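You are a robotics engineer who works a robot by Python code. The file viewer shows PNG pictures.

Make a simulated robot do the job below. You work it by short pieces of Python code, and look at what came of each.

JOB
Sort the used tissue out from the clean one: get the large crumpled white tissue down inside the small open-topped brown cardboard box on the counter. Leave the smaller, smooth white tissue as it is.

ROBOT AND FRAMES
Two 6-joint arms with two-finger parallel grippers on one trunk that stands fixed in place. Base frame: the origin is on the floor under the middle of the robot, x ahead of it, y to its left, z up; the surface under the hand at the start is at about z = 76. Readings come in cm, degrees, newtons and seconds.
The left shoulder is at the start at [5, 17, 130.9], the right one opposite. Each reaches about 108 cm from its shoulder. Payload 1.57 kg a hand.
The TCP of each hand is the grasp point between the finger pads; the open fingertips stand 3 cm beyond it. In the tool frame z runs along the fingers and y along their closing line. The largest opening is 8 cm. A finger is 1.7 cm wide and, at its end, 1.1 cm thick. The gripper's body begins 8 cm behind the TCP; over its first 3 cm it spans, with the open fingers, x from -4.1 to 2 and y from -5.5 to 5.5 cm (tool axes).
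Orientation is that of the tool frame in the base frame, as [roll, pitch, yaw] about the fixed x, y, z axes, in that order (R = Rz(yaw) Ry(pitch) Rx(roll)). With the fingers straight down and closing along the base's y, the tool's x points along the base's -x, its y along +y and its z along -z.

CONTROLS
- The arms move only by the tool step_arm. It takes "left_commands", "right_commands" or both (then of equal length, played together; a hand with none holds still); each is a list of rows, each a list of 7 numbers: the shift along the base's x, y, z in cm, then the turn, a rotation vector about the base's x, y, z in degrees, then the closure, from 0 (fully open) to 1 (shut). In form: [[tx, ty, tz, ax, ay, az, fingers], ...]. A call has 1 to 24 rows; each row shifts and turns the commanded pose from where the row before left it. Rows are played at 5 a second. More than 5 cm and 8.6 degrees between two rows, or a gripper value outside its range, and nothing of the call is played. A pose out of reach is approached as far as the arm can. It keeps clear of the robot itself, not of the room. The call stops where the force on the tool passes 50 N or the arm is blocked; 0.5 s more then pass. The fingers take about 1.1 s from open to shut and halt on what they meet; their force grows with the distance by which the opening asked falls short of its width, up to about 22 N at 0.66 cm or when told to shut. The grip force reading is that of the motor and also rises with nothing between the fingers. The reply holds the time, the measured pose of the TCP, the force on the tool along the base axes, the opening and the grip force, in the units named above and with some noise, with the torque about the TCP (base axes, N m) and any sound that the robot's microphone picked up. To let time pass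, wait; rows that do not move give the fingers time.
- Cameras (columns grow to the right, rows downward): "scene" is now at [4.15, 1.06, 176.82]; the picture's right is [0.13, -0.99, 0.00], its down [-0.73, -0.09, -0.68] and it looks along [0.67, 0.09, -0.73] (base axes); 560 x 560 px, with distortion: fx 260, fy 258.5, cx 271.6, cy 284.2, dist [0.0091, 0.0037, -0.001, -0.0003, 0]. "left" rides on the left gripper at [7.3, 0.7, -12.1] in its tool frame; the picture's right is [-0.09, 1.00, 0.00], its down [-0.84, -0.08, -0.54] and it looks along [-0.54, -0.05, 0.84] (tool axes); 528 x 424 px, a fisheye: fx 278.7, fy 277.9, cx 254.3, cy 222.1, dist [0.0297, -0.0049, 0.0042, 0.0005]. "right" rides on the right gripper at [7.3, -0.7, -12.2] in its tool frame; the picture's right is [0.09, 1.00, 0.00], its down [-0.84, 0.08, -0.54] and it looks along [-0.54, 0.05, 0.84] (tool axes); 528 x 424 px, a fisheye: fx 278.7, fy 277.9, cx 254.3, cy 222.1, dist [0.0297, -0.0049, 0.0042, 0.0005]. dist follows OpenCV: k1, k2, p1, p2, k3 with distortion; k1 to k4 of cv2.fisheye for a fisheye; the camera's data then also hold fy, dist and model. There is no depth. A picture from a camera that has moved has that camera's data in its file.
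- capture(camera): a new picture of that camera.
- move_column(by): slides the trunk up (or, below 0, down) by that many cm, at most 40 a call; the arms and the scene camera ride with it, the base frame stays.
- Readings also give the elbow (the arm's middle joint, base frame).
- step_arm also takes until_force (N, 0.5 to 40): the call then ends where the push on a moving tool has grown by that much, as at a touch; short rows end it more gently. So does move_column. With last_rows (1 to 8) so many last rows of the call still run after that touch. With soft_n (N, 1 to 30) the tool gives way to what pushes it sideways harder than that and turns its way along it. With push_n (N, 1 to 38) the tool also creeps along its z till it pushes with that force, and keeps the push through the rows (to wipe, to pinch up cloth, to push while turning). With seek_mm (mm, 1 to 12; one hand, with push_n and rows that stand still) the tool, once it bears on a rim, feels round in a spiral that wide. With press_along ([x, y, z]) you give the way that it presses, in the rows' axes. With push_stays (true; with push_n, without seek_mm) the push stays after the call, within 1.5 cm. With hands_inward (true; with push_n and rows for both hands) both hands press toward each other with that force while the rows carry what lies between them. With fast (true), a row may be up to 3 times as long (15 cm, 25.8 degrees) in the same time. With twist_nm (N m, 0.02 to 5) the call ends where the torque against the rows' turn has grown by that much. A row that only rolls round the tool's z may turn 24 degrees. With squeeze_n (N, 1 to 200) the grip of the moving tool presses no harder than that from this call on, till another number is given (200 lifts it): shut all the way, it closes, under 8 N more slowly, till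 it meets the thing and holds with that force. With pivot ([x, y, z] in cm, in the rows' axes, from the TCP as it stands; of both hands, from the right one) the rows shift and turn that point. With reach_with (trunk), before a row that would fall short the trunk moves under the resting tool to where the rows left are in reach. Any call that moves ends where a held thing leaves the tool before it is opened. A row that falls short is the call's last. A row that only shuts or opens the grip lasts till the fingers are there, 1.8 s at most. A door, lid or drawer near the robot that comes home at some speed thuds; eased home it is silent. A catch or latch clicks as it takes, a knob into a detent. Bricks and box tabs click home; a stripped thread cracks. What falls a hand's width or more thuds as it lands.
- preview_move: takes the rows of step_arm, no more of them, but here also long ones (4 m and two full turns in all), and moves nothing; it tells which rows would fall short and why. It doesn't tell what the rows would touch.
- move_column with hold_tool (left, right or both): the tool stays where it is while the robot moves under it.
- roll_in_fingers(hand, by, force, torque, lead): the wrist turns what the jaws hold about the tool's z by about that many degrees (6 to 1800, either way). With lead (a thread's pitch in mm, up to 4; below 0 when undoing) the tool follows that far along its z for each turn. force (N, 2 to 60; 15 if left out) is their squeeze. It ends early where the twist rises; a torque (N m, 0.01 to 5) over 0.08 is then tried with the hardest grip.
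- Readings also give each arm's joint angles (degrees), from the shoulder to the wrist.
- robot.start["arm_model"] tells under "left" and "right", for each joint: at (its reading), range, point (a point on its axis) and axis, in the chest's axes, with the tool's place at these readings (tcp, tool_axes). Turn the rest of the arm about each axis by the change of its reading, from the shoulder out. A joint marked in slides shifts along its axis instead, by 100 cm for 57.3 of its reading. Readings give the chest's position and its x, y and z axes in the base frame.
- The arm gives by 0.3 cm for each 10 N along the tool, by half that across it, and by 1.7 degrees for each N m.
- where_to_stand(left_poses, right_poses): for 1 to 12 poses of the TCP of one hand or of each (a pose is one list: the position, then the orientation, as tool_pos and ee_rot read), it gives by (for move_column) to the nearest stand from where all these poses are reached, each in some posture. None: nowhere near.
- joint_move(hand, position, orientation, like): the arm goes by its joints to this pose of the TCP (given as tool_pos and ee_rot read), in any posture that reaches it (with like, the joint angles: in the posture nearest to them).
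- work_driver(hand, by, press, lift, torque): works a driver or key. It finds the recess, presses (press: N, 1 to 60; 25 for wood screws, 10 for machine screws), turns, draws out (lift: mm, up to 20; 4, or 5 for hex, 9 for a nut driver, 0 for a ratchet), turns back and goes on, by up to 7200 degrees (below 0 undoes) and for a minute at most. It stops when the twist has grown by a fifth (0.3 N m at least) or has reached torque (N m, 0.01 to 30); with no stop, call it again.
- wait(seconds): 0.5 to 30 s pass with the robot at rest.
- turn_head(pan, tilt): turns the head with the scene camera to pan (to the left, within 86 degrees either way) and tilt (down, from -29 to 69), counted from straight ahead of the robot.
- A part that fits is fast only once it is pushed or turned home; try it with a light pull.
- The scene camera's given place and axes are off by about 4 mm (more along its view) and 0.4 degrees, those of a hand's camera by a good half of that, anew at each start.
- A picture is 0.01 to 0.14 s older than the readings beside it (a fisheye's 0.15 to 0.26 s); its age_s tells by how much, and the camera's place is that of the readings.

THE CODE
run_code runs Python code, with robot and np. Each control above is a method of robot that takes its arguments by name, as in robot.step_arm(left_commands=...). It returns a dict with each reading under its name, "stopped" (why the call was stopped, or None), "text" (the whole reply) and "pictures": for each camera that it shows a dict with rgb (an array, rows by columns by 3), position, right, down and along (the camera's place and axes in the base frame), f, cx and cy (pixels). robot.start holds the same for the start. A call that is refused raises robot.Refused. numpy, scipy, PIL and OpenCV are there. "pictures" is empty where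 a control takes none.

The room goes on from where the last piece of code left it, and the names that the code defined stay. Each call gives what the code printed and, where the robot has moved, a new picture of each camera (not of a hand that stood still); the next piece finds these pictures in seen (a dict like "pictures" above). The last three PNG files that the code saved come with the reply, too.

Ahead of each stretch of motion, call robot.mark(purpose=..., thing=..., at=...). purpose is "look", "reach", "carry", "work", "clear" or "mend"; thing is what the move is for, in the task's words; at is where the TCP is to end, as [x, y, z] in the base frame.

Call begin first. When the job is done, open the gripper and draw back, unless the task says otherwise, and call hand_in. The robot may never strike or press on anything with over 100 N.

Request:
begin()

```text
The code runs in /workdir/runs/start0.
time: 0.0
left_tool_pos: [79.35, 16.96, 108.85]
left_ee_rot: [179.9, 0.0, -180.0]
left_contact_force: [0.5, -0.3, -0.3]
left_ft_torque: [0.03, -0.02, 0.01]
left_grip_width: 7.99
left_gripper_force: 0.0
left_joint angles: [0.0, 0.0, 8.8, 10.8, 0.0, -90.0, 0.0]
left_elbow: [69.26, 16.94, 131.0]
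right_tool_pos: [81.69, -7.14, 108.57]
right_ee_rot: [179.9, 0.0, -180.0]
right_contact_force: [-0.9, -1.0, 0.0]
right_ft_torque: [0.0, 0.03, -0.02]
right_grip_width: 8.0
right_gripper_force: 0.0
right_joint angles: [-7.3, 0.0, 10.5, 10.8, 0.0, -89.9, 7.3]
right_elbow: [71.64, -8.55, 130.94]
trunk travel left (down, up): [-81.4, 15.6]
chest position: [0.18, 0.02, 130.88]
chest axes: [[1.0, -0.0002, -0.001], [0.0002, 1.0, -0.0001], [0.001, 0.0001, 1.0]]
head pan, tilt: [7.4, 47.1]
at 0 s; pictures: scene, right, left
```

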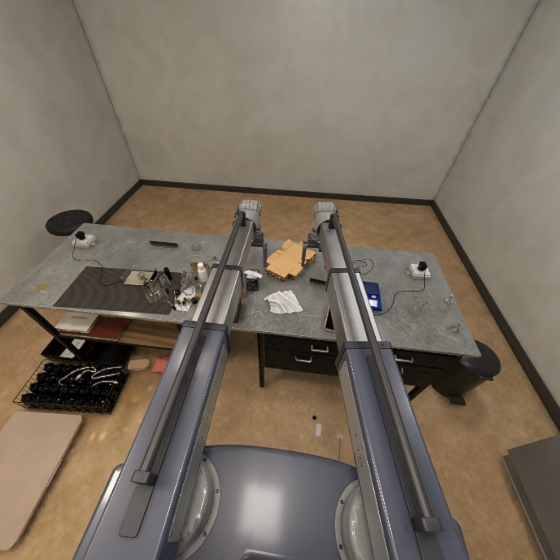

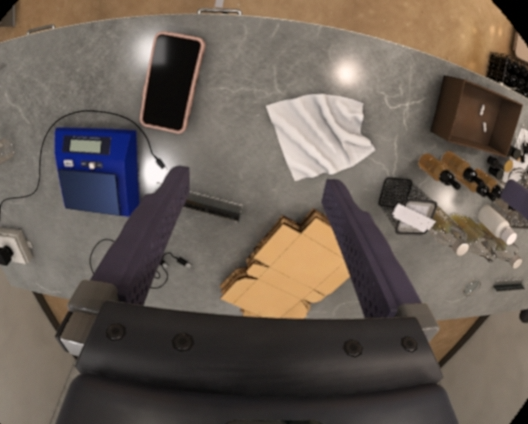

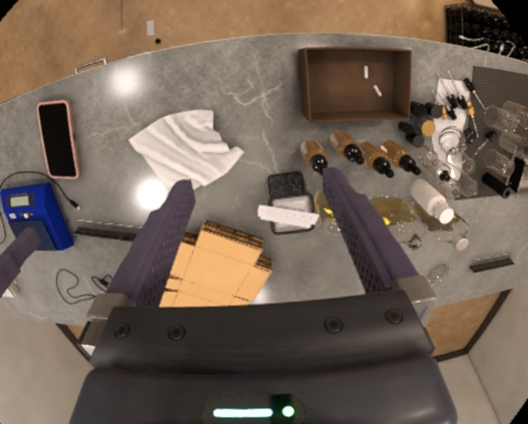

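```python
from PIL import Image
import cv2
S=robot.start
print(S.keys())
for k,p in S['pictures'].items():
    print(k,{a:(b if a!='rgb' else b.shape) for a,b in p.items()})
def crop(p,x0,y0,x1,y1,s,name):
    im=Image.fromarray(p['rgb'][y0:y1,x0:x1]).resize(((x1-x0)*s,(y1-y0)*s),Image.BICUBIC); im.save(name)
P0=S['pictures']
crop(P0['left'],100,30,480,290,3,'l.png')
crop(P0['right'],230,50,528,290,4,'r.png')
crop(P0['scene'],190,220,350,350,7,'s.png')
print(S['arm_model'])
```

```text
dict_keys(['stopped', 'text', 'time', 'left_tool_pos', 'left_ee_rot', 'left_contact_force', 'left_ft_torque', 'left_grip_width', 'left_gripper_force', 'left_joint angles', 'left_elbow', 'right_tool_pos', 'right_ee_rot', 'right_contact_force', 'right_ft_torque', 'right_grip_width', 'right_gripper_force', 'right_joint angles', 'right_elbow', 'trunk travel left (down, up)', 'chest position', 'chest axes', 'head pan, tilt', 'pictures', 'arm_model'])
scene {'position': array([  4.15,   1.06, 176.82]), 'right': array([ 0.1287, -0.9917,  0.    ]), 'down': array([-0.7266, -0.0943, -0.6805]), 'along': array([ 0.6749,  0.0875, -0.7327]), 'f': 260.0, 'cx': 271.6, 'cy': 284.2, 'fy': 258.5, 'dist': array([ 0.0091,  0.0037, -0.001 , -0.0003,  0.    ]), 'model': 'radial', 'age_s': 0.032, 'rgb': (560, 560, 3)}
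right {'position': array([ 74.32,  -7.86, 120.96]), 'right': array([-0.092 ,  0.9958,  0.0014]), 'down': array([0.8364, 0.0765, 0.5428]), 'along': array([ 0.5404,  0.0511, -0.8399]), 'f': 278.7, 'cx': 254.3, 'cy': 222.1, 'fy': 277.9, 'dist': array([ 0.0297, -0.0049,  0.0042,  0.0005]), 'model': 'fisheye', 'age_s': 0.201, 'rgb': (424, 528, 3)}
left {'position': array([ 72.28,  17.65, 120.71]), 'right': array([ 0.0919,  0.9957, -0.0011]), 'down': array([ 0.837 , -0.0766,  0.5418]), 'along': array([ 0.5393, -0.0507, -0.8405]), 'f': 278.7, 'cx': 254.3, 'cy': 222.1, 'fy': 277.9, 'dist': array([ 0.0297, -0.0049,  0.0042,  0.0005]), 'model': 'fisheye', 'age_s': 0.193, 'rgb': (424, 528, 3)}
{'left': {'at': [0.0, 0.0, 8.83, 10.8, 0.0, -90.0, 0.0], 'range': [[-107.0, 107.0], [0.0, 0.0], [0.0, 14.0], [0.0, 14.0], [-164.0, 164.0], [-115.0, 115.0], [-172.0, 172.0]], 'point': [[4.89, 16.98, -10.92], [4.87, 16.98, 0.08], [48.28, 16.98, 0.12], [69.13, 16.98, 0.14], [69.13, 16.98, 0.14], [79.13, 16.98, 0.15], [79.14, 16.98, -6.35]], 'axis': [[-0.001, -0.0001, 1.0], [0.0, 0.0, 0.0], [1.0, 0.0, 0.001], [1.0, 0.0, 0.001], [-1.0, 0.0, -0.001], [0.0, -1.0, -0.0002], [-0.0009, -0.0002, 1.0]], 'slides': [False, False, True, True, False, False, False], 'tcp': [79.15, 16.99, -21.85], 'tool_axes': [[-1.0, 0.0, -0.0009], [0.0, 1.0, 0.0002], [0.0009, 0.0002, -1.0]]}, 'right': {'at': [-7.3, 0.0, 10.54, 10.76, -0.01, -89.94, 7.32], 'range': [[-107.0, 107.0], [0.0, 0.0], [0.0, 14.0], [0.0, 14.0], [-164.0, 164.0], [-115.0, 115.0], [-172.0, 172.0]], 'point': [[4.89, -17.02, -10.93], [4.87, -17.02, 0.07], [50.89, -11.12, 0.12], [71.5, -8.48, 0.14], [71.5, -8.48, 0.14], [81.42, -7.21, 0.15], [81.43, -7.21, -6.35]], 'axis': [[0.001, 0.0001, -1.0], [0.0, 0.0, 0.0], [0.9919, 0.1271, 0.001], [0.9919, 0.1271, 0.001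], [0.9919, 0.1271, 0.001], [0.1271, -0.9919, 0.0001], [0.0021, 0.0002, -1.0]], 'slides': [False, False, True, True, False, False, False], 'tcp': [81.46, -7.21, -21.85], 'tool_axes': [[-1.0, 0.0003, -0.0021], [0.0003, 1.0, 0.0002], [0.0021, 0.0002, -1.0]]}}
at 0 s; pictures: l.png, r.png, s.png
```

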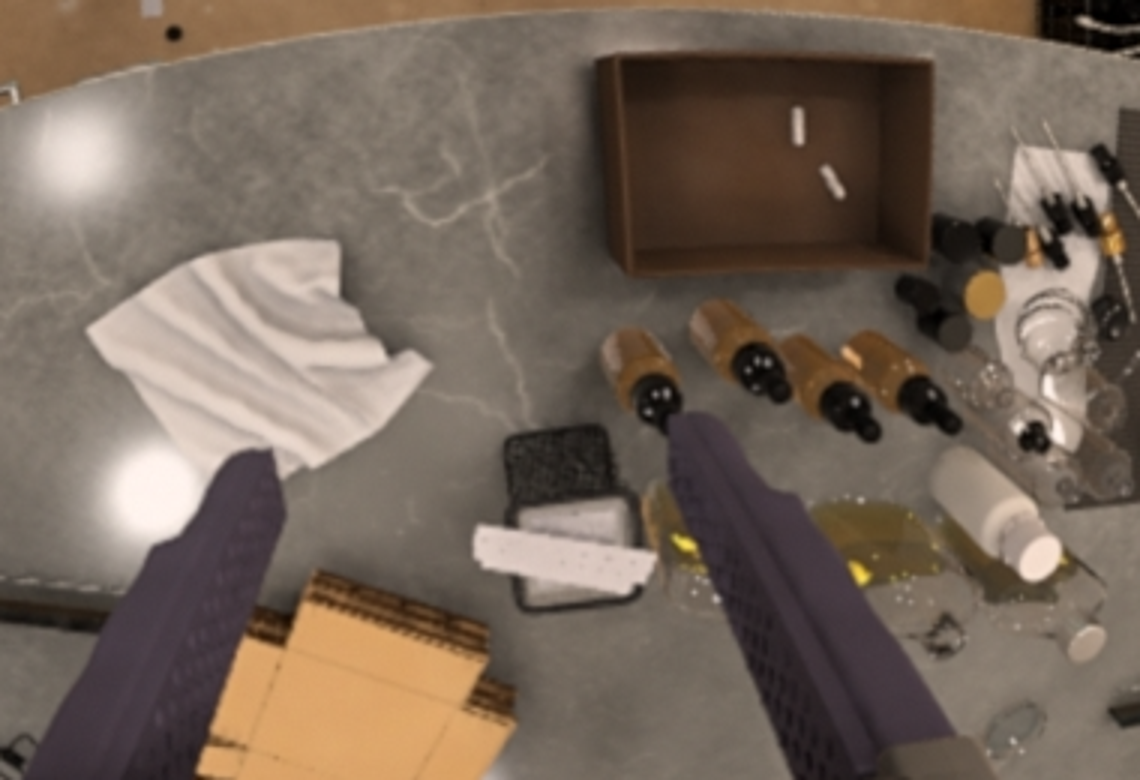

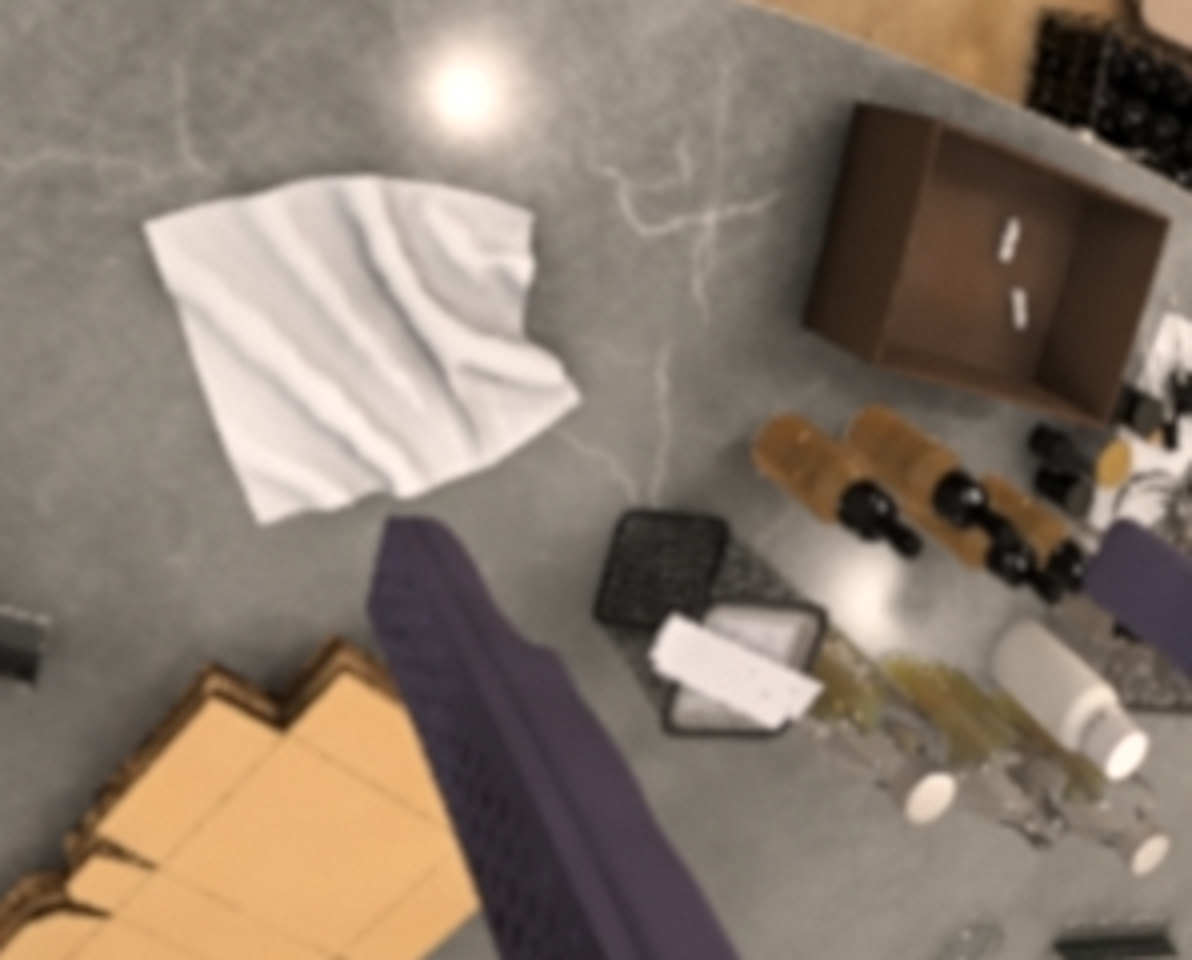

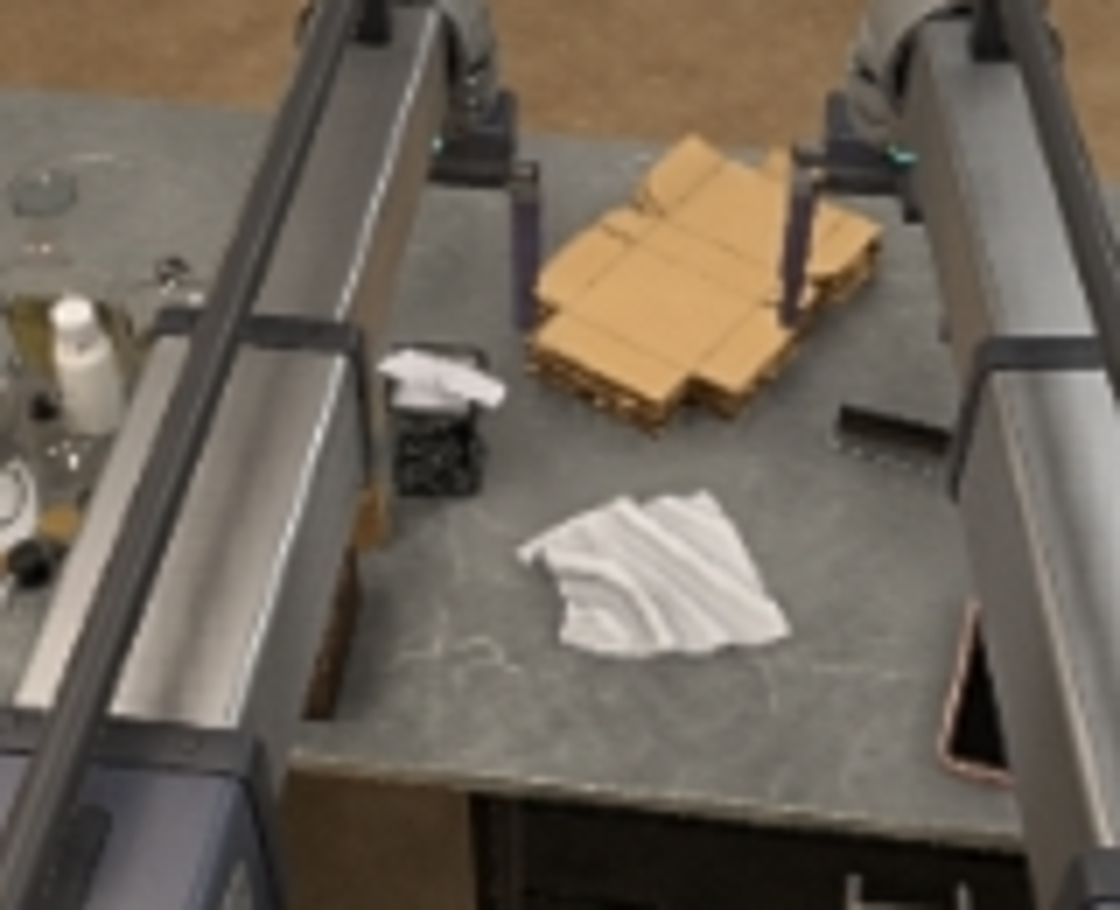

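```python
def ray(p,u,v):
    K=np.array([[p['f'],0,p['cx']],[0,p['fy'],p['cy']],[0,0,1.]])
    pt=np.array([[[u,v]]],float)
    if p['model']=='fisheye': n=cv2.fisheye.undistortPoints(pt,K,np.array(p['dist'],float))[0,0]
    else: n=cv2.undistortPoints(pt,K,np.array(p['dist'],float))[0,0]
    d=n[0]*p['right']+n[1]*p['down']+p['along']
    return np.array(p['position'],float),d/np.linalg.norm(d)
def onz(p,u,v,z):
    o,d=ray(p,u,v); return o+d*(z-o[2])/d[2]
def tri(obs):
    A=np.zeros((3,3));b=np.zeros(3);R=[]
    for p,u,v in obs:
        o,d=ray(p,u,v);M=np.eye(3)-np.outer(d,d);A+=M;b+=M@o;R.append((o,M))
    x=np.linalg.solve(A,b)
    return x.round(2),[round(float(np.linalg.norm(M@(x-o))),2) for o,M in R]
def proj(p,X):
    X=np.atleast_2d(np.array(X,float))-p['position']
    C=np.stack([X@p['right'],X@p['down'],X@p['along']],1)
    K=np.array([[p['f'],0,p['cx']],[0,p['fy'],p['cy']],[0,0,1.]])
    if p['model']=='fisheye': return cv2.fisheye.projectPoints(C[None],np.zeros(3),np.zeros(3),K,np.array(p['dist'],float))[0].reshape(-1,2)
    return cv2.projectPoints(C,np.zeros(3),np.zeros(3),K,np.array(p['dist'],float))[0].reshape(-1,2)
L=lambda x,y:(P0['left'],100+(x+.5)/3-.5,30+(y+.5)/3-.5)
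Rr=lambda x,y:(P0['right'],230+(x+.5)/4-.5,50+(y+.5)/4-.5)
Sc=lambda x,y:(P0['scene'],190+(x+.5)/7-.5,220+(y+.5)/7-.5)
print('tissue c1',tri([L(87,330),Rr(145,225),Sc(790,632)]))
print('tissue c2',tri([L(338,241),Rr(533,214),Sc(560,640)]))
print('tissue c3',tri([L(433,367),Rr(580,399),Sc(518,553)]))
print('tissue c4',tri([Rr(260,523),Sc(706,491)]))
print('tissue ridge end',tri([L(300,468),Rr(402,497),Sc(624,497)]))
print('crack',tri([L(492,197),Rr(711,217)]))
print('crack',tri([L(425,224),Rr(640,233)]))
print('box top near right',tri([L(616,56),Rr(938,120)]))
print('box top near left',tri([L(933,60),Rr(1168,220)]))
print('box top far right',tri([L(630,275),Rr(877,362)]))
print('box top far left',tri([L(929,265),Rr(1108,423)]))
print('box bot near right',tri([L(597,60),Rr(858,103)]))
print('item',tri([L(798,126),Rr(1010,240)]),tri([L(833,182),Rr(1019,308)]))
print('bottle1 top',tri([L(667,420),Rr(908,543)]))
print('bottle2 top',tri([L(778,390),Rr(995,527)]))
print('small tissue',tri([L(477,525),Rr(672,615)]),tri([L(657,553),Rr(823,686)]))
print('white bottle',tri([L(1040,558),Rr(1127,755)]))
print('cardboard',tri([L(316,578),Rr(343,672)]))
print(robot.preview_move(left_commands=[[-5,-5,-5,0,0,0,0],[-5,-5,-10,0,0,0,0],[0,0,-15,0,0,0,0]])['text'])
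```

```text
tissue c1 (array([81.5 , -4.67, 76.68]), [0.36, 0.77, 0.79])
tissue c2 (array([78.78, 10.81, 76.54]), [0.56, 0.65, 0.92])
tissue c3 (array([86.46, 15.  , 76.12]), [0.59, 0.55, 0.81])
tissue c4 (array([94.59,  2.16, 75.15]), [0.86, 0.86])
tissue ridge end (array([91.  ,  7.31, 78.42]), [0.74, 0.73, 1.37])
crack (array([77.23, 18.5 , 76.51]), [0.43, 0.43])
crack (array([78.43, 14.99, 77.04]), [0.26, 0.26])
box top near right (array([70.48, 24.2 , 82.61]), [0.43, 0.43])
box top near left (array([70.15, 39.16, 82.99]), [0.33, 0.33])
box top far right (array([80.58, 24.38, 82.83]), [0.31, 0.31])
box top far left (array([80.04, 39.24, 83.46]), [0.33, 0.33])
box bot near right (array([70.46, 24.21, 77.04]), [0.43, 0.43])
item (array([73.87, 34.17, 78.18]), [0.37, 0.37]) (array([76.79, 36.2 , 78.12]), [0.35, 0.35])
bottle1 top (array([86.23, 25.13, 87.48]), [0.08, 0.08])
bottle2 top (array([85.11, 30.28, 86.98]), [0.23, 0.23])
small tissue (array([91.64, 16.43, 85.71]), [0.16, 0.16]) (array([93.79, 25.11, 86.16]), [0.09, 0.09])
white bottle (array([94.5 , 46.17, 88.42]), [0.05, 0.05])
cardboard (array([99.63,  5.89, 77.68]), [0.44, 0.44])
left hand would fall short: row 1, 2, 3 (row 1: the arm can't take that pose from this posture; short by 8.6 cm and 0.0 degrees; the last pose is in reach with the trunk moved by -30.0 cm; with reach_with the robot looks for a place from which the rows are in reach)
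at 0 s; pictures: scene
```

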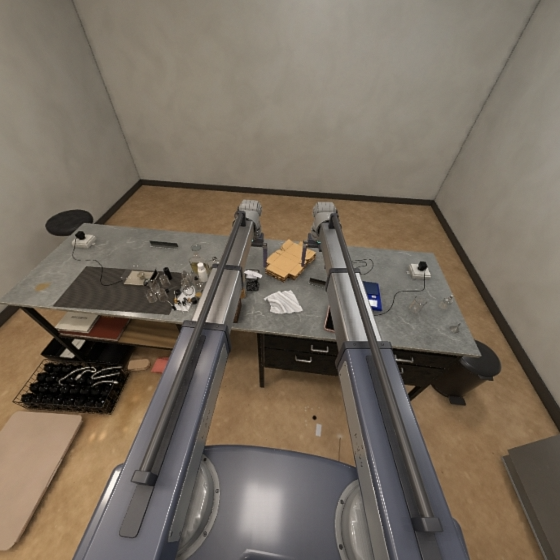

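```python
def pv(**k):
    try: print(k, '->', robot.preview_move(**k)['text'].split('\nat ')[0])
    except Exception as e: print(k,'EXC',e)
pv(left_commands=[[-5,-5,0,0,0,0,0]])
pv(left_commands=[[0,0,-1,0,0,0,0]])
pv(left_commands=[[0,0,-3,0,0,0,0]])
pv(left_commands=[[0,0,3,0,0,0,0]])
pv(left_commands=[[5,-10,0,0,0,0,0]])
pv(left_commands=[[5,-11,0,0,0,45,0]])
pv(left_commands=[[5,-11,0,0,0,-45,0]])
pv(left_commands=[[5,-11,0,0,0,0,0]],right_commands=[[-15,-15,0,0,0,0,0]])
pv(right_commands=[[-30,-15,0,0,0,0,0]])
pv(right_commands=[[-33,-10,0,0,0,0,0]])
print(robot.where_to_stand(left_poses=[[85,6,79,180,0,180]])['text'])
print(robot.where_to_stand(left_poses=[[85,6,79,180,0,180],[75,31,95,180,0,180]])['text'])
import inspect
print([a for a in dir(robot) if not a.startswith('_')])
```

```text
{'left_commands': [[-5, -5, 0, 0, 0, 0, 0]]} -> every row is in reach
{'left_commands': [[0, 0, -1, 0, 0, 0, 0]]} -> left hand would fall short: row 1 (row 1: the arm can't take that pose from this posture; short by 1.0 cm and 0.0 degrees; no clear posture reaches the last pose from here; with reach_with the robot looks for a place from which the rows are in reach)
{'left_commands': [[0, 0, -3, 0, 0, 0, 0]]} -> left hand would fall short: row 1 (row 1: the arm can't take that pose from this posture; short by 3.0 cm and 0.0 degrees; no clear posture reaches the last pose from here; with reach_with the robot looks for a place from which the rows are in reach)
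{'left_commands': [[0, 0, 3, 0, 0, 0, 0]]} -> left hand would fall short: row 1 (row 1: the arm can't take that pose from this posture; short by 3.0 cm and 0.0 degrees; no clear posture reaches the last pose from here; it does with the tool turned by [-30.0, 0.0, 0.0] degrees about the base axes; with reach_with the robot looks for a place from which the rows are in reach)
{'left_commands': [[5, -10, 0, 0, 0, 0, 0]]} -> every row is in reach
{'left_commands': [[5, -11, 0, 0, 0, 45, 0]]} -> every row is in reach
{'left_commands': [[5, -11, 0, 0, 0, -45, 0]]} -> every row is in reach
{'left_commands': [[5, -11, 0, 0, 0, 0, 0]], 'right_commands': [[-15, -15, 0, 0, 0, 0, 0]]} -> every row is in reach
{'right_commands': [[-30, -15, 0, 0, 0, 0, 0]]} -> every row is in reach
{'right_commands': [[-33, -10, 0, 0, 0, 0, 0]]} -> every row is in reach
by: -30.0
by: None
['Refused', 'start']
at 0 s; pictures: scene
```

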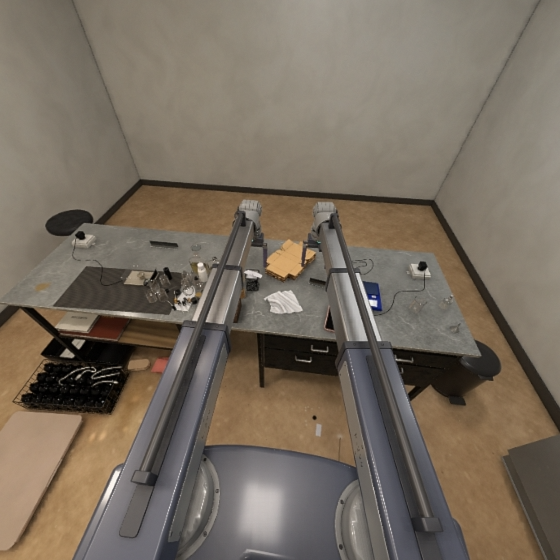

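```python
from PIL import ImageDraw
def topview(p,x0,x1,y0,y1,z,s=30,grid=5):
    H=int((x1-x0)*s);W=int((y1-y0)*s)
    xs=x1-(np.arange(H)+.5)/s; ys=y1-(np.arange(W)+.5)/s
    X,Y=np.meshgrid(xs,ys,indexing='ij')
    uv=proj(p,np.stack([X.ravel(),Y.ravel(),np.full(X.size,z)],1)).reshape(H,W,2).astype(np.float32)
    im=Image.fromarray(cv2.remap(p['rgb'],uv[...,0],uv[...,1],cv2.INTER_CUBIC))
    d=ImageDraw.Draw(im)
    for x in np.arange(np.ceil(x0/grid)*grid,x1,grid):
        for y in np.arange(np.ceil(y0/grid)*grid,y1,grid):
            u=(y1-y)*s;v=(x1-x)*s
            d.line([u-3,v,u+3,v],fill='red');d.line([u,v-3,u,v+3],fill='red')
        d.text((2,(x1-x)*s),'%g'%x,fill='yellow')
    for y in np.arange(np.ceil(y0/grid)*grid,y1,grid): d.text(((y1-y)*s,2),'%g'%y,fill='yellow')
    return im
def side(ims,name):
    W=sum(i.width for i in ims);H=max(i.height for i in ims);o=Image.new('RGB',(W,H));x=0
    for i in ims:o.paste(i,(x,0));x+=i.width
    o.save(name)
side([topview(P0[k],74,98,-8,18,76.5,20) for k in ('left','right','scene')],'t.png')
topview(P0['right'],50,115,-45,45,76.3,12).save('t2.png')
topview(P0['left'],60,100,10,55,83,24).save('t3.png')
```

```text
at 0 s; pictures: t.png, t2.png, t3.png
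```

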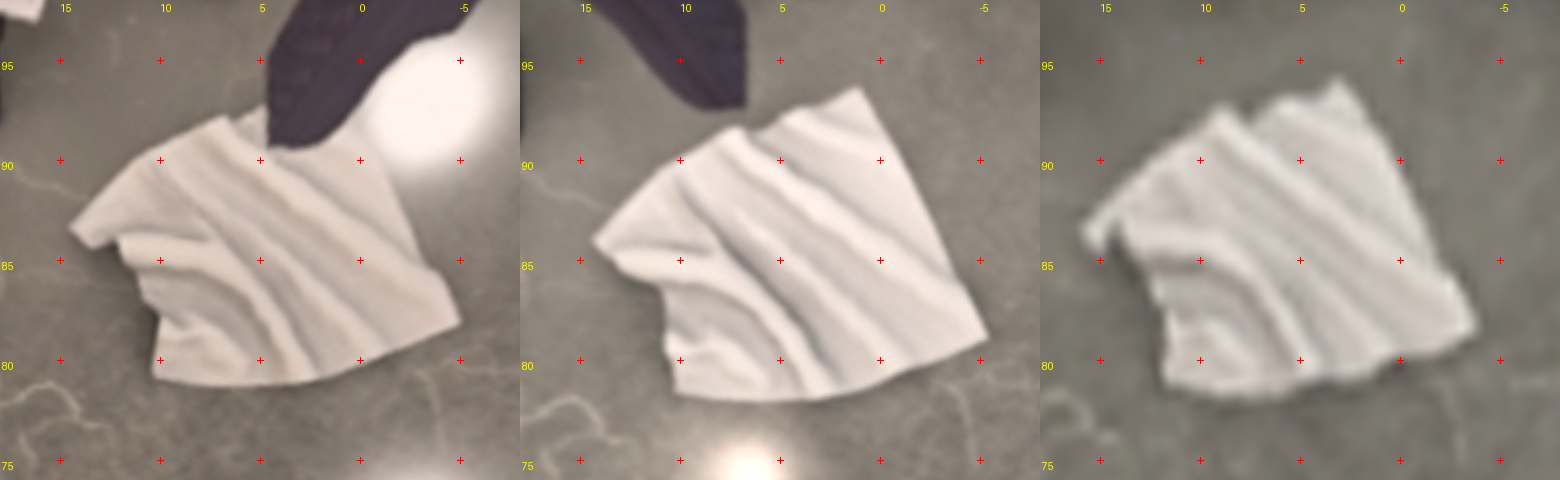

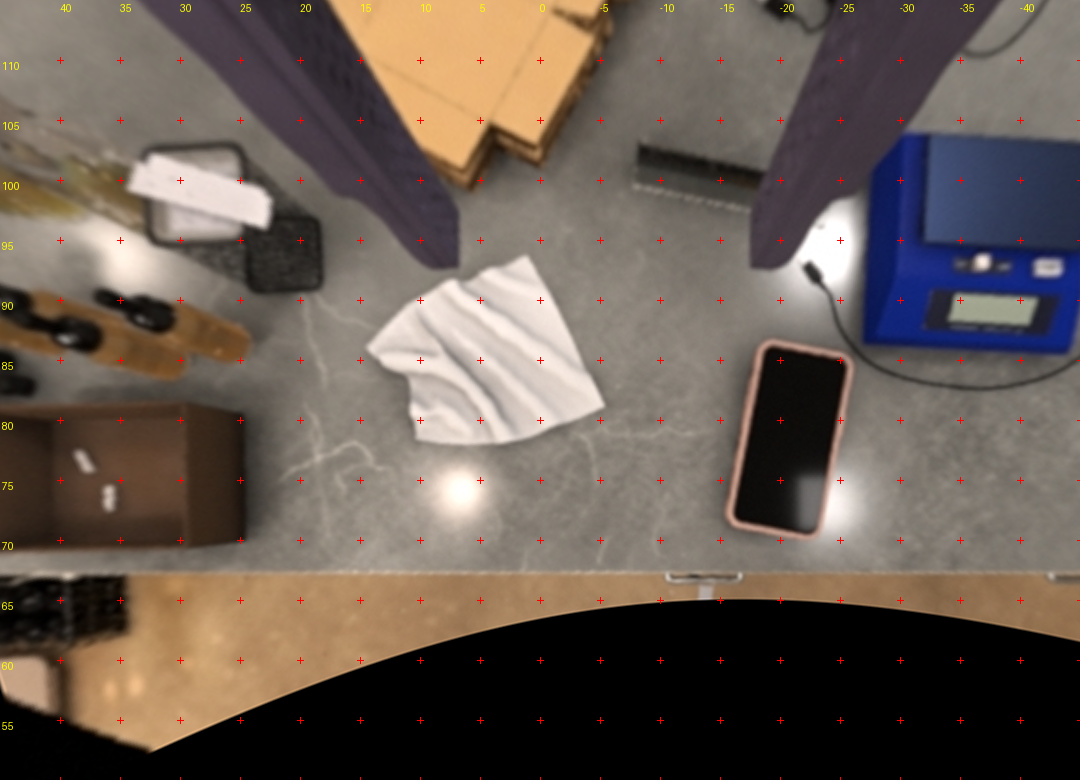

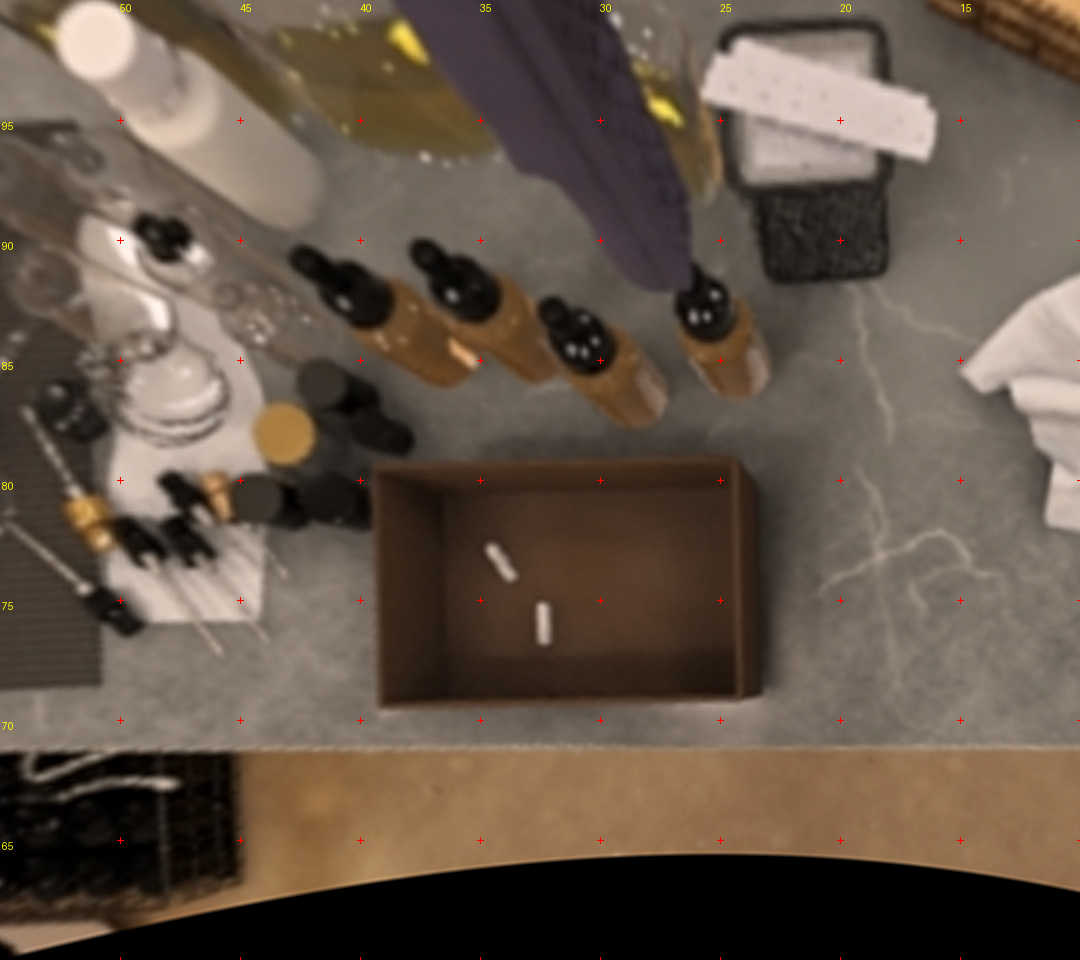

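```python
from scipy.spatial.transform import Rotation as Rot
def prof(n):
    t=np.linspace(0,1,n+1); return np.diff(0.5-0.5*np.cos(np.pi*t))
def rows(d,rv,g,n):
    return [[*(np.array(d,float)*w),*(np.array(rv,float)*w),g] for w in prof(n)]
def show(r):
    print({k:r[k] for k in ('stopped','time','left_tool_pos','left_ee_rot','left_contact_force','left_ft_torque','left_grip_width','left_gripper_force','right_tool_pos','right_contact_force') if k in r})
    for l in r['text'].split('\n'):
        if 'sound' in l.lower() or 'short' in l.lower(): print(l)
Lr=rows([85-79.35,4.7-16.96,0],[0,0,50],0,11)
Rw=rows([57-81.69,-14+7.14,0],[0,0,0],0,11)
t=robot.preview_move(left_commands=Lr,right_commands=Rw)['text'];print(t)
if 'every row is in reach' in t:
    robot.mark(purpose='reach',thing='large crumpled white tissue',at=[85,4.7,79.3])
    r=robot.step_arm(left_commands=Lr,right_commands=Rw);show(r)
    if r['stopped'] is None and r['right_tool_pos'][0]<59:
        r=robot.move_column(by=-22);show(r)
```

```text
every row is in reach
{'stopped': None, 'time': 2.4, 'left_tool_pos': [82.49, 9.99, 108.72], 'left_ee_rot': [179.8, -0.1, -151.3], 'left_contact_force': [1.3, -0.4, 0.5], 'left_ft_torque': [-0.03, 0.01, 0.01], 'left_grip_width': 7.99, 'left_gripper_force': 0.0, 'right_tool_pos': [68.74, -10.9, 108.67], 'right_contact_force': [0.2, 0.1, -0.7]}
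right hand out of reach, approached as far as the arm can: row 6 (row 6: the arm can't take that pose from this posture; short by 1.2 cm and 0.0 degrees)
at 2 s; pictures: scene, right, left
```

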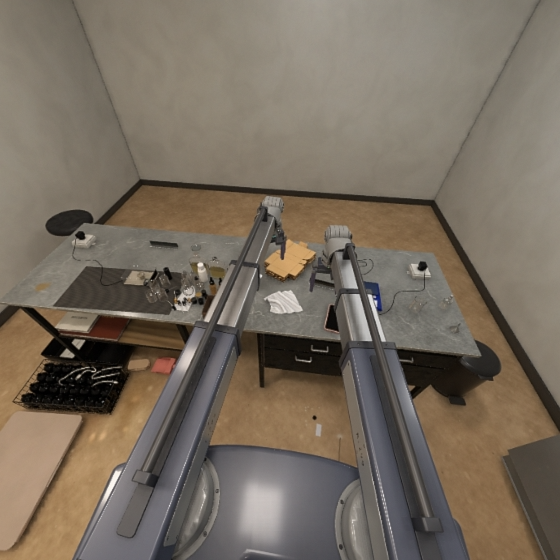

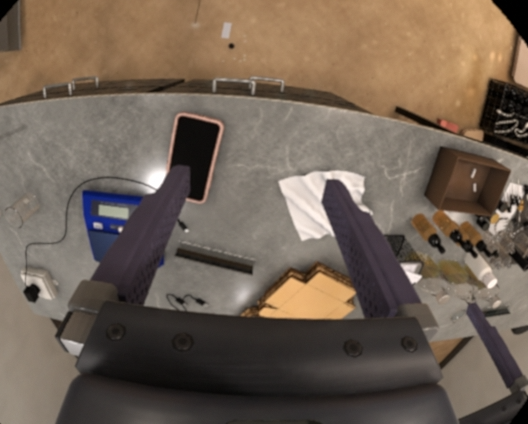

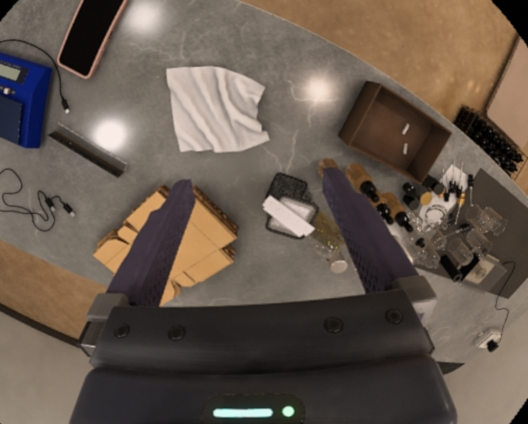

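```python
print(r['text'])
lp=np.array(r['left_tool_pos']);rp=np.array(r['right_tool_pos'])
pv(right_commands=[[57-rp[0],-14-rp[1],0,0,0,0,0]])
pv(right_commands=[[-2,-0.5,0,0,0,0,0]]*6)
pv(left_commands=[[85-lp[0],4.7-lp[1],0,0,0,21.3,0]])
```

```text
time: 2.4
left_tool_pos: [82.49, 9.99, 108.72]
left_ee_rot: [179.8, -0.1, -151.3]
left_contact_force: [1.3, -0.4, 0.5]
left_ft_torque: [-0.03, 0.01, 0.01]
left_grip_width: 7.99
left_gripper_force: 0.0
left_joint angles: [-5.2, 0.0, 9.9, 11.8, -0.2, -90.1, 33.8]
left_elbow: [72.59, 10.76, 130.75]
right_tool_pos: [68.74, -10.9, 108.67]
right_ee_rot: [179.9, 0.0, -180.0]
right_contact_force: [0.2, 0.1, -0.7]
right_ft_torque: [0.01, -0.01, 0.02]
right_grip_width: 8.0
right_gripper_force: 0.1
right_joint angles: [-5.6, 0.0, 6.7, 6.9, 0.0, -90.0, 5.6]
right_elbow: [58.65, -11.7, 130.71]
right hand out of reach, approached as far as the arm can: row 6 (row 6: the arm can't take that pose from this posture; short by 1.2 cm and 0.0 degrees)
left joints allow a turn about the tool's z of: [200.0, -130.0]
right joints allow a turn about the tool's z of: [160.0, -170.0]
trunk travel left (down, up): [-81.4, 15.6]
chest position: [0.15, 0.0, 130.88]
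chest axes: [[1.0, -0.0001, -0.0008], [0.0001, 1.0, 0.0], [0.0008, 0.0, 1.0]]
head pan, tilt: [7.4, 47.1]
{'right_commands': [[np.float64(-11.739999999999995), np.float64(-3.0999999999999996), 0, 0, 0, 0, 0]]} -> every row is in reach
{'right_commands': [[-2, -0.5, 0, 0, 0, 0, 0], [-2, -0.5, 0, 0, 0, 0, 0], [-2, -0.5, 0, 0, 0, 0, 0], [-2, -0.5, 0, 0, 0, 0, 0], [-2, -0.5, 0, 0, 0, 0, 0], [-2, -0.5, 0, 0, 0, 0, 0]]} -> every row is in reach
{'left_commands': [[np.float64(2.510000000000005), np.float64(-5.29), 0, 0, 0, 21.3, 0]]} -> every row is in reach
at 2 s; pictures: scene
```

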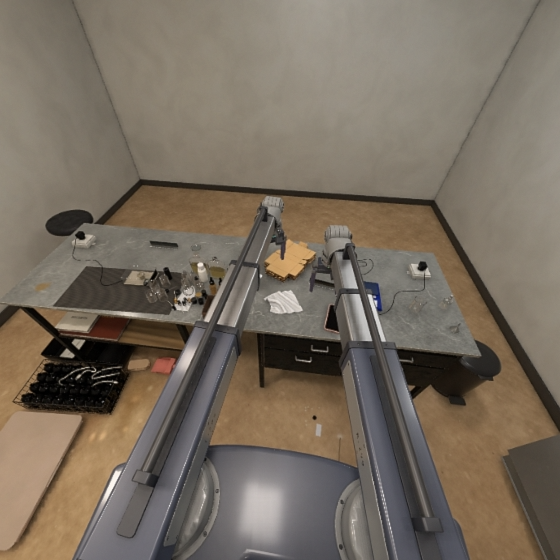

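```python
def prof(n):
    w=np.ones(n)
    if n>=5: w[0]=w[-1]=0.45; w[1]=w[-2]=0.85
    return w/w.sum()
Lr=rows([85-lp[0],4.7-lp[1],0],[0,0,21.3],0,8)
Rw=rows([57.5-rp[0],-14-rp[1],0],[0,0,0],0,8)
robot.mark(purpose='reach',thing='large crumpled white tissue',at=[85,4.7,79.3])
r=robot.step_arm(left_commands=Lr,right_commands=Rw);show(r)
if r['stopped'] is None and r['right_tool_pos'][0]<59.5:
    r=robot.move_column(by=-22);show(r)
```

```text
{'stopped': None, 'time': 4.7, 'left_tool_pos': [84.94, 4.71, 108.65], 'left_ee_rot': [180.0, -0.1, -130.0], 'left_contact_force': [0.3, 0.6, 0.5], 'left_ft_torque': [-0.02, 0.01, -0.01], 'left_grip_width': 7.99, 'left_gripper_force': 0.0, 'right_tool_pos': [57.36, -13.83, 108.77], 'right_contact_force': [-0.1, 0.2, -0.8]}
{'stopped': None, 'time': 7.6, 'left_tool_pos': [84.98, 4.78, 86.8], 'left_ee_rot': [180.0, -0.1, -130.0], 'left_contact_force': [-1.2, 0.9, 0.9], 'left_ft_torque': [-0.03, 0.01, 0.01], 'left_grip_width': 7.99, 'left_gripper_force': 0.1, 'right_tool_pos': [57.39, -13.89, 86.68], 'right_contact_force': [0.0, 0.3, 0.6]}
at 8 s; pictures: scene, right, left
```

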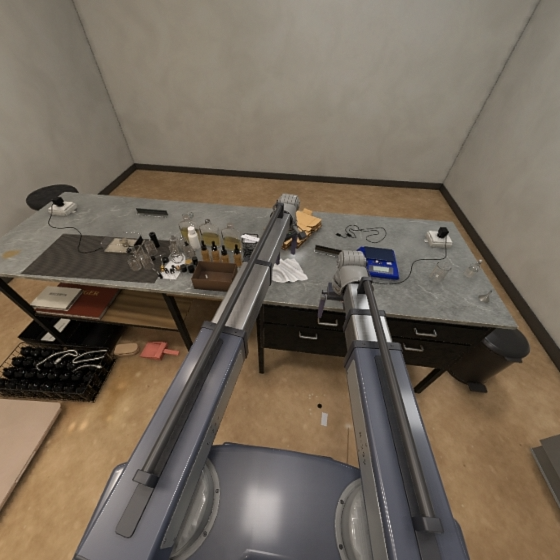

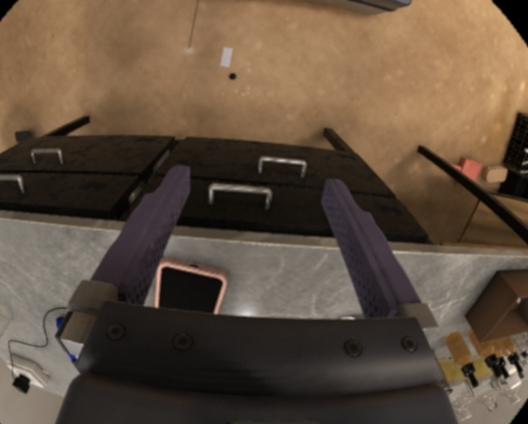

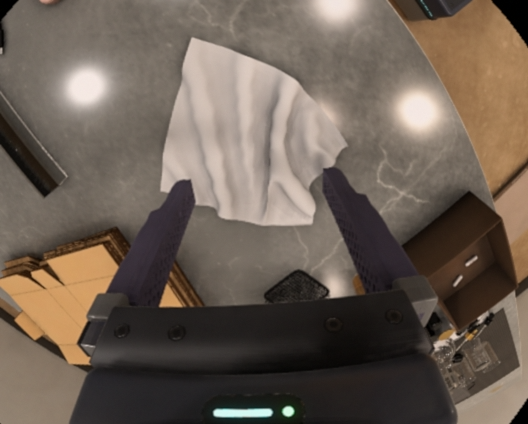

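```python
P1=dict(seen)
pl=P1['left']
print(tri([(pl,192,38),L(87,330)]),tri([(pl,347,145),L(338,241)]),tri([(pl,312,224),L(433,367)]),tri([(pl,161,190),Rr(260,523)]))
print(tri([(pl,192,38),Rr(145,225)]),tri([(pl,347,145),Rr(533,214)]),tri([(pl,312,224),Rr(580,399)]))
def Rtool(r,h='left'): return Rot.from_euler('xyz',r[h+'_ee_rot'],degrees=True).as_matrix()
R=Rtool(r);tp=np.array(r['left_tool_pos'])
im=Image.fromarray(pl['rgb']).resize((528*2,424*2),Image.BICUBIC);d=ImageDraw.Draw(im)
for sy in (-4,0,4):
    X=tp+R[:,1]*sy;X[2]=76.3
    u,v=proj(pl,X)[0]*2+.5;d.ellipse([u-4,v-4,u+4,v+4],outline='red')
    X=tp+R[:,1]*sy+R[:,2]*3
    u,v=proj(pl,X)[0]*2+.5;d.ellipse([u-4,v-4,u+4,v+4],outline='lime')
im.save('a.png')
topview(pl,72,98,-10,20,76.4,30).save('b.png')
crop(P1['scene'],160,200,340,310,6,'s.png')
```

```text
(array([81.85, -5.27, 75.97]), [0.17, 0.17]) (array([79.08, 10.19, 75.82]), [0.18, 0.18]) (array([86.79, 14.49, 75.59]), [0.24, 0.24]) (array([93.57,  1.08, 76.57]), [0.01, 0.01])
(array([81.52, -5.35, 75.61]), [0.21, 0.21]) (array([78.78, 11.97, 72.02]), [0.1, 0.1]) (array([87.03, 15.99, 73.16]), [0.2, 0.2])
at 8 s; pictures: a.png, b.png, s.png
```

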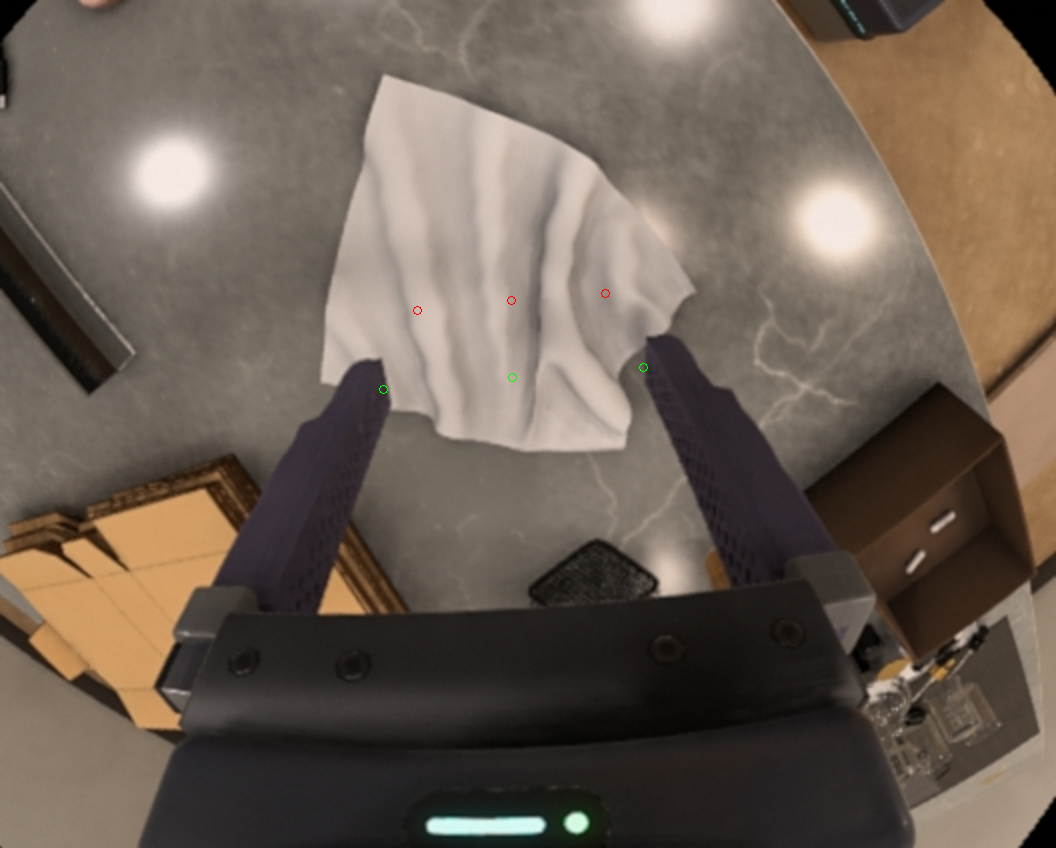

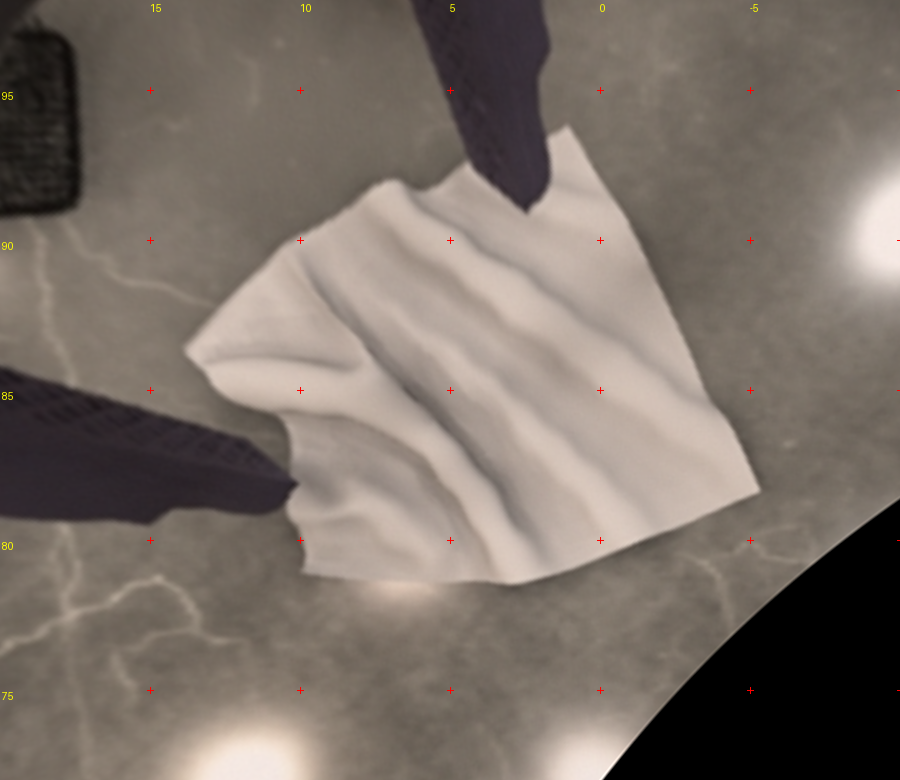

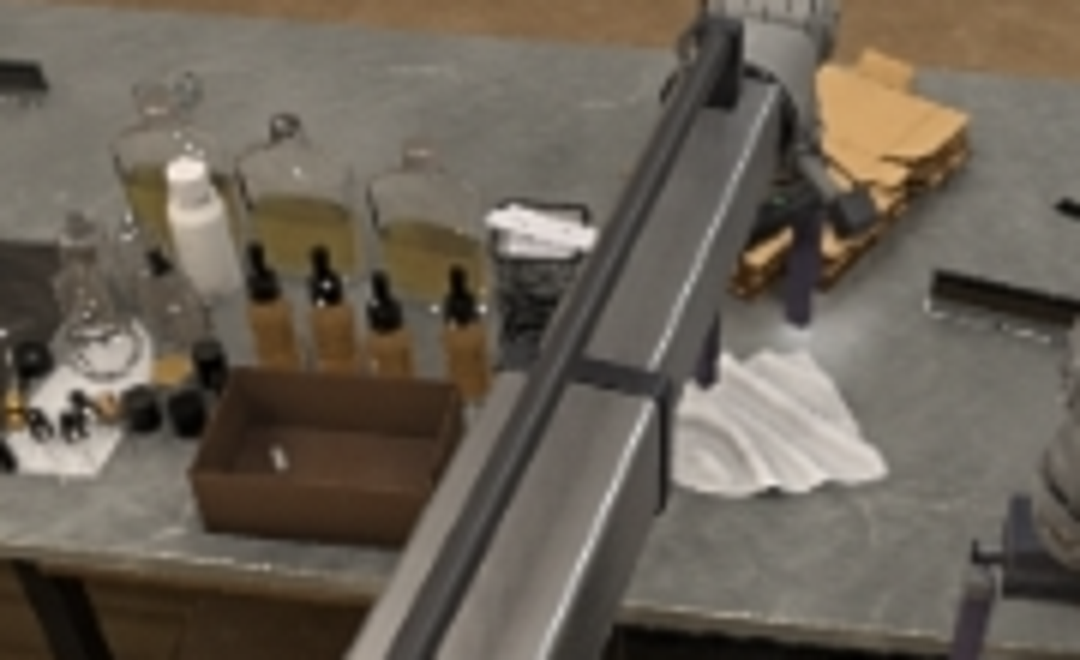

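```python
robot.mark(purpose='reach',thing='large crumpled white tissue',at=[85,4.7,79.0])
r=robot.move_column(by=-8.3,until_force=3.5);show(r);print(r['text'])
```

```text
{'stopped': 'the force on the tool changed by as much as was asked; the commanded pose is now the measured one', 'time': 12.8, 'left_tool_pos': [84.91, 4.74, 79.07], 'left_ee_rot': [-179.9, 0.0, -130.0], 'left_contact_force': [-0.1, 0.0, 4.7], 'left_ft_torque': [0.0, -0.03, 0.04], 'left_grip_width': 7.99, 'left_gripper_force': 0.0, 'right_tool_pos': [57.36, -13.84, 79.13], 'right_contact_force': [0.7, 0.4, 0.3]}
time: 12.8
left_tool_pos: [84.91, 4.74, 79.07]
left_ee_rot: [-179.9, 0.0, -130.0]
left_contact_force: [-0.1, 0.0, 4.7]
left_ft_torque: [0.0, -0.03, 0.04]
left_grip_width: 7.99
left_gripper_force: 0.0
left_joint angles: [-8.7, 0.0, 10.8, 12.6, 0.0, -90.0, 58.7]
left_elbow: [75.27, 6.41, 101.52]
right_tool_pos: [57.36, -13.84, 79.13]
right_ee_rot: [179.9, 0.0, -180.0]
right_contact_force: [0.7, 0.4, 0.3]
right_ft_torque: [0.0, 0.01, 0.0]
right_grip_width: 8.0
right_gripper_force: 0.1
right_joint angles: [-3.4, 0.0, 3.5, 3.7, 0.0, -90.0, 3.4]
right_elbow: [47.39, -14.6, 101.13]
trunk travel left (down, up): [-51.7, 45.3]
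chest position: [-0.04, 0.0, 101.15]
chest axes: [[1.0, 0.0, -0.0003], [0.0, 1.0, 0.0002], [0.0003, -0.0002, 1.0]]
head pan, tilt: [7.4, 47.1]
stopped: the force on the tool changed by as much as was asked; the commanded pose is now the measured one
at 13 s; pictures: scene, right, left
```

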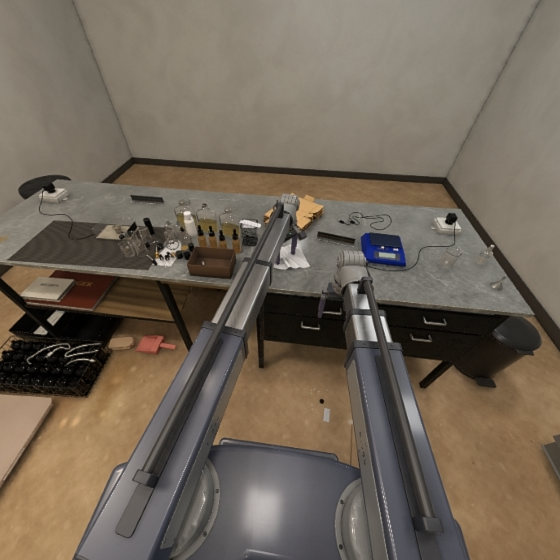

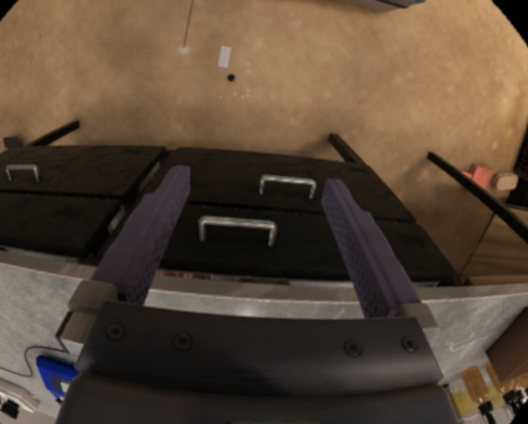

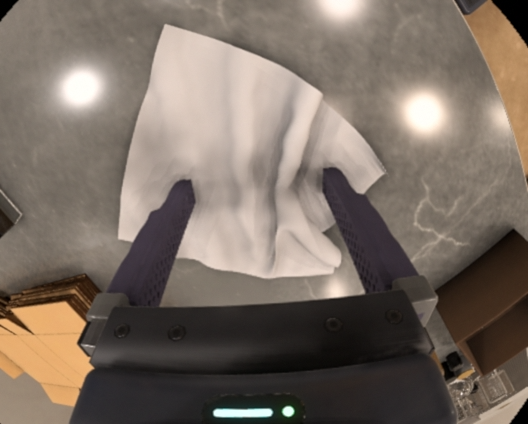

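```python
robot.mark(purpose='reach',thing='large crumpled white tissue',at=[84.9,4.7,79.1])
r=robot.step_arm(left_commands=[[0,0,0,0,0,0,1],[0,0,0,0,0,0,1]]);show(r)
```

```text
{'stopped': None, 'time': 16.4, 'left_tool_pos': [84.89, 4.78, 79.07], 'left_ee_rot': [-179.9, 0.0, -130.0], 'left_contact_force': [0.7, -0.3, 4.5], 'left_ft_torque': [-0.01, -0.03, 0.01], 'left_grip_width': 0.23, 'left_gripper_force': 22.0, 'right_tool_pos': [57.37, -13.82, 79.13], 'right_contact_force': [-1.0, -0.1, 0.1]}
at 16 s; pictures: scene, left
```

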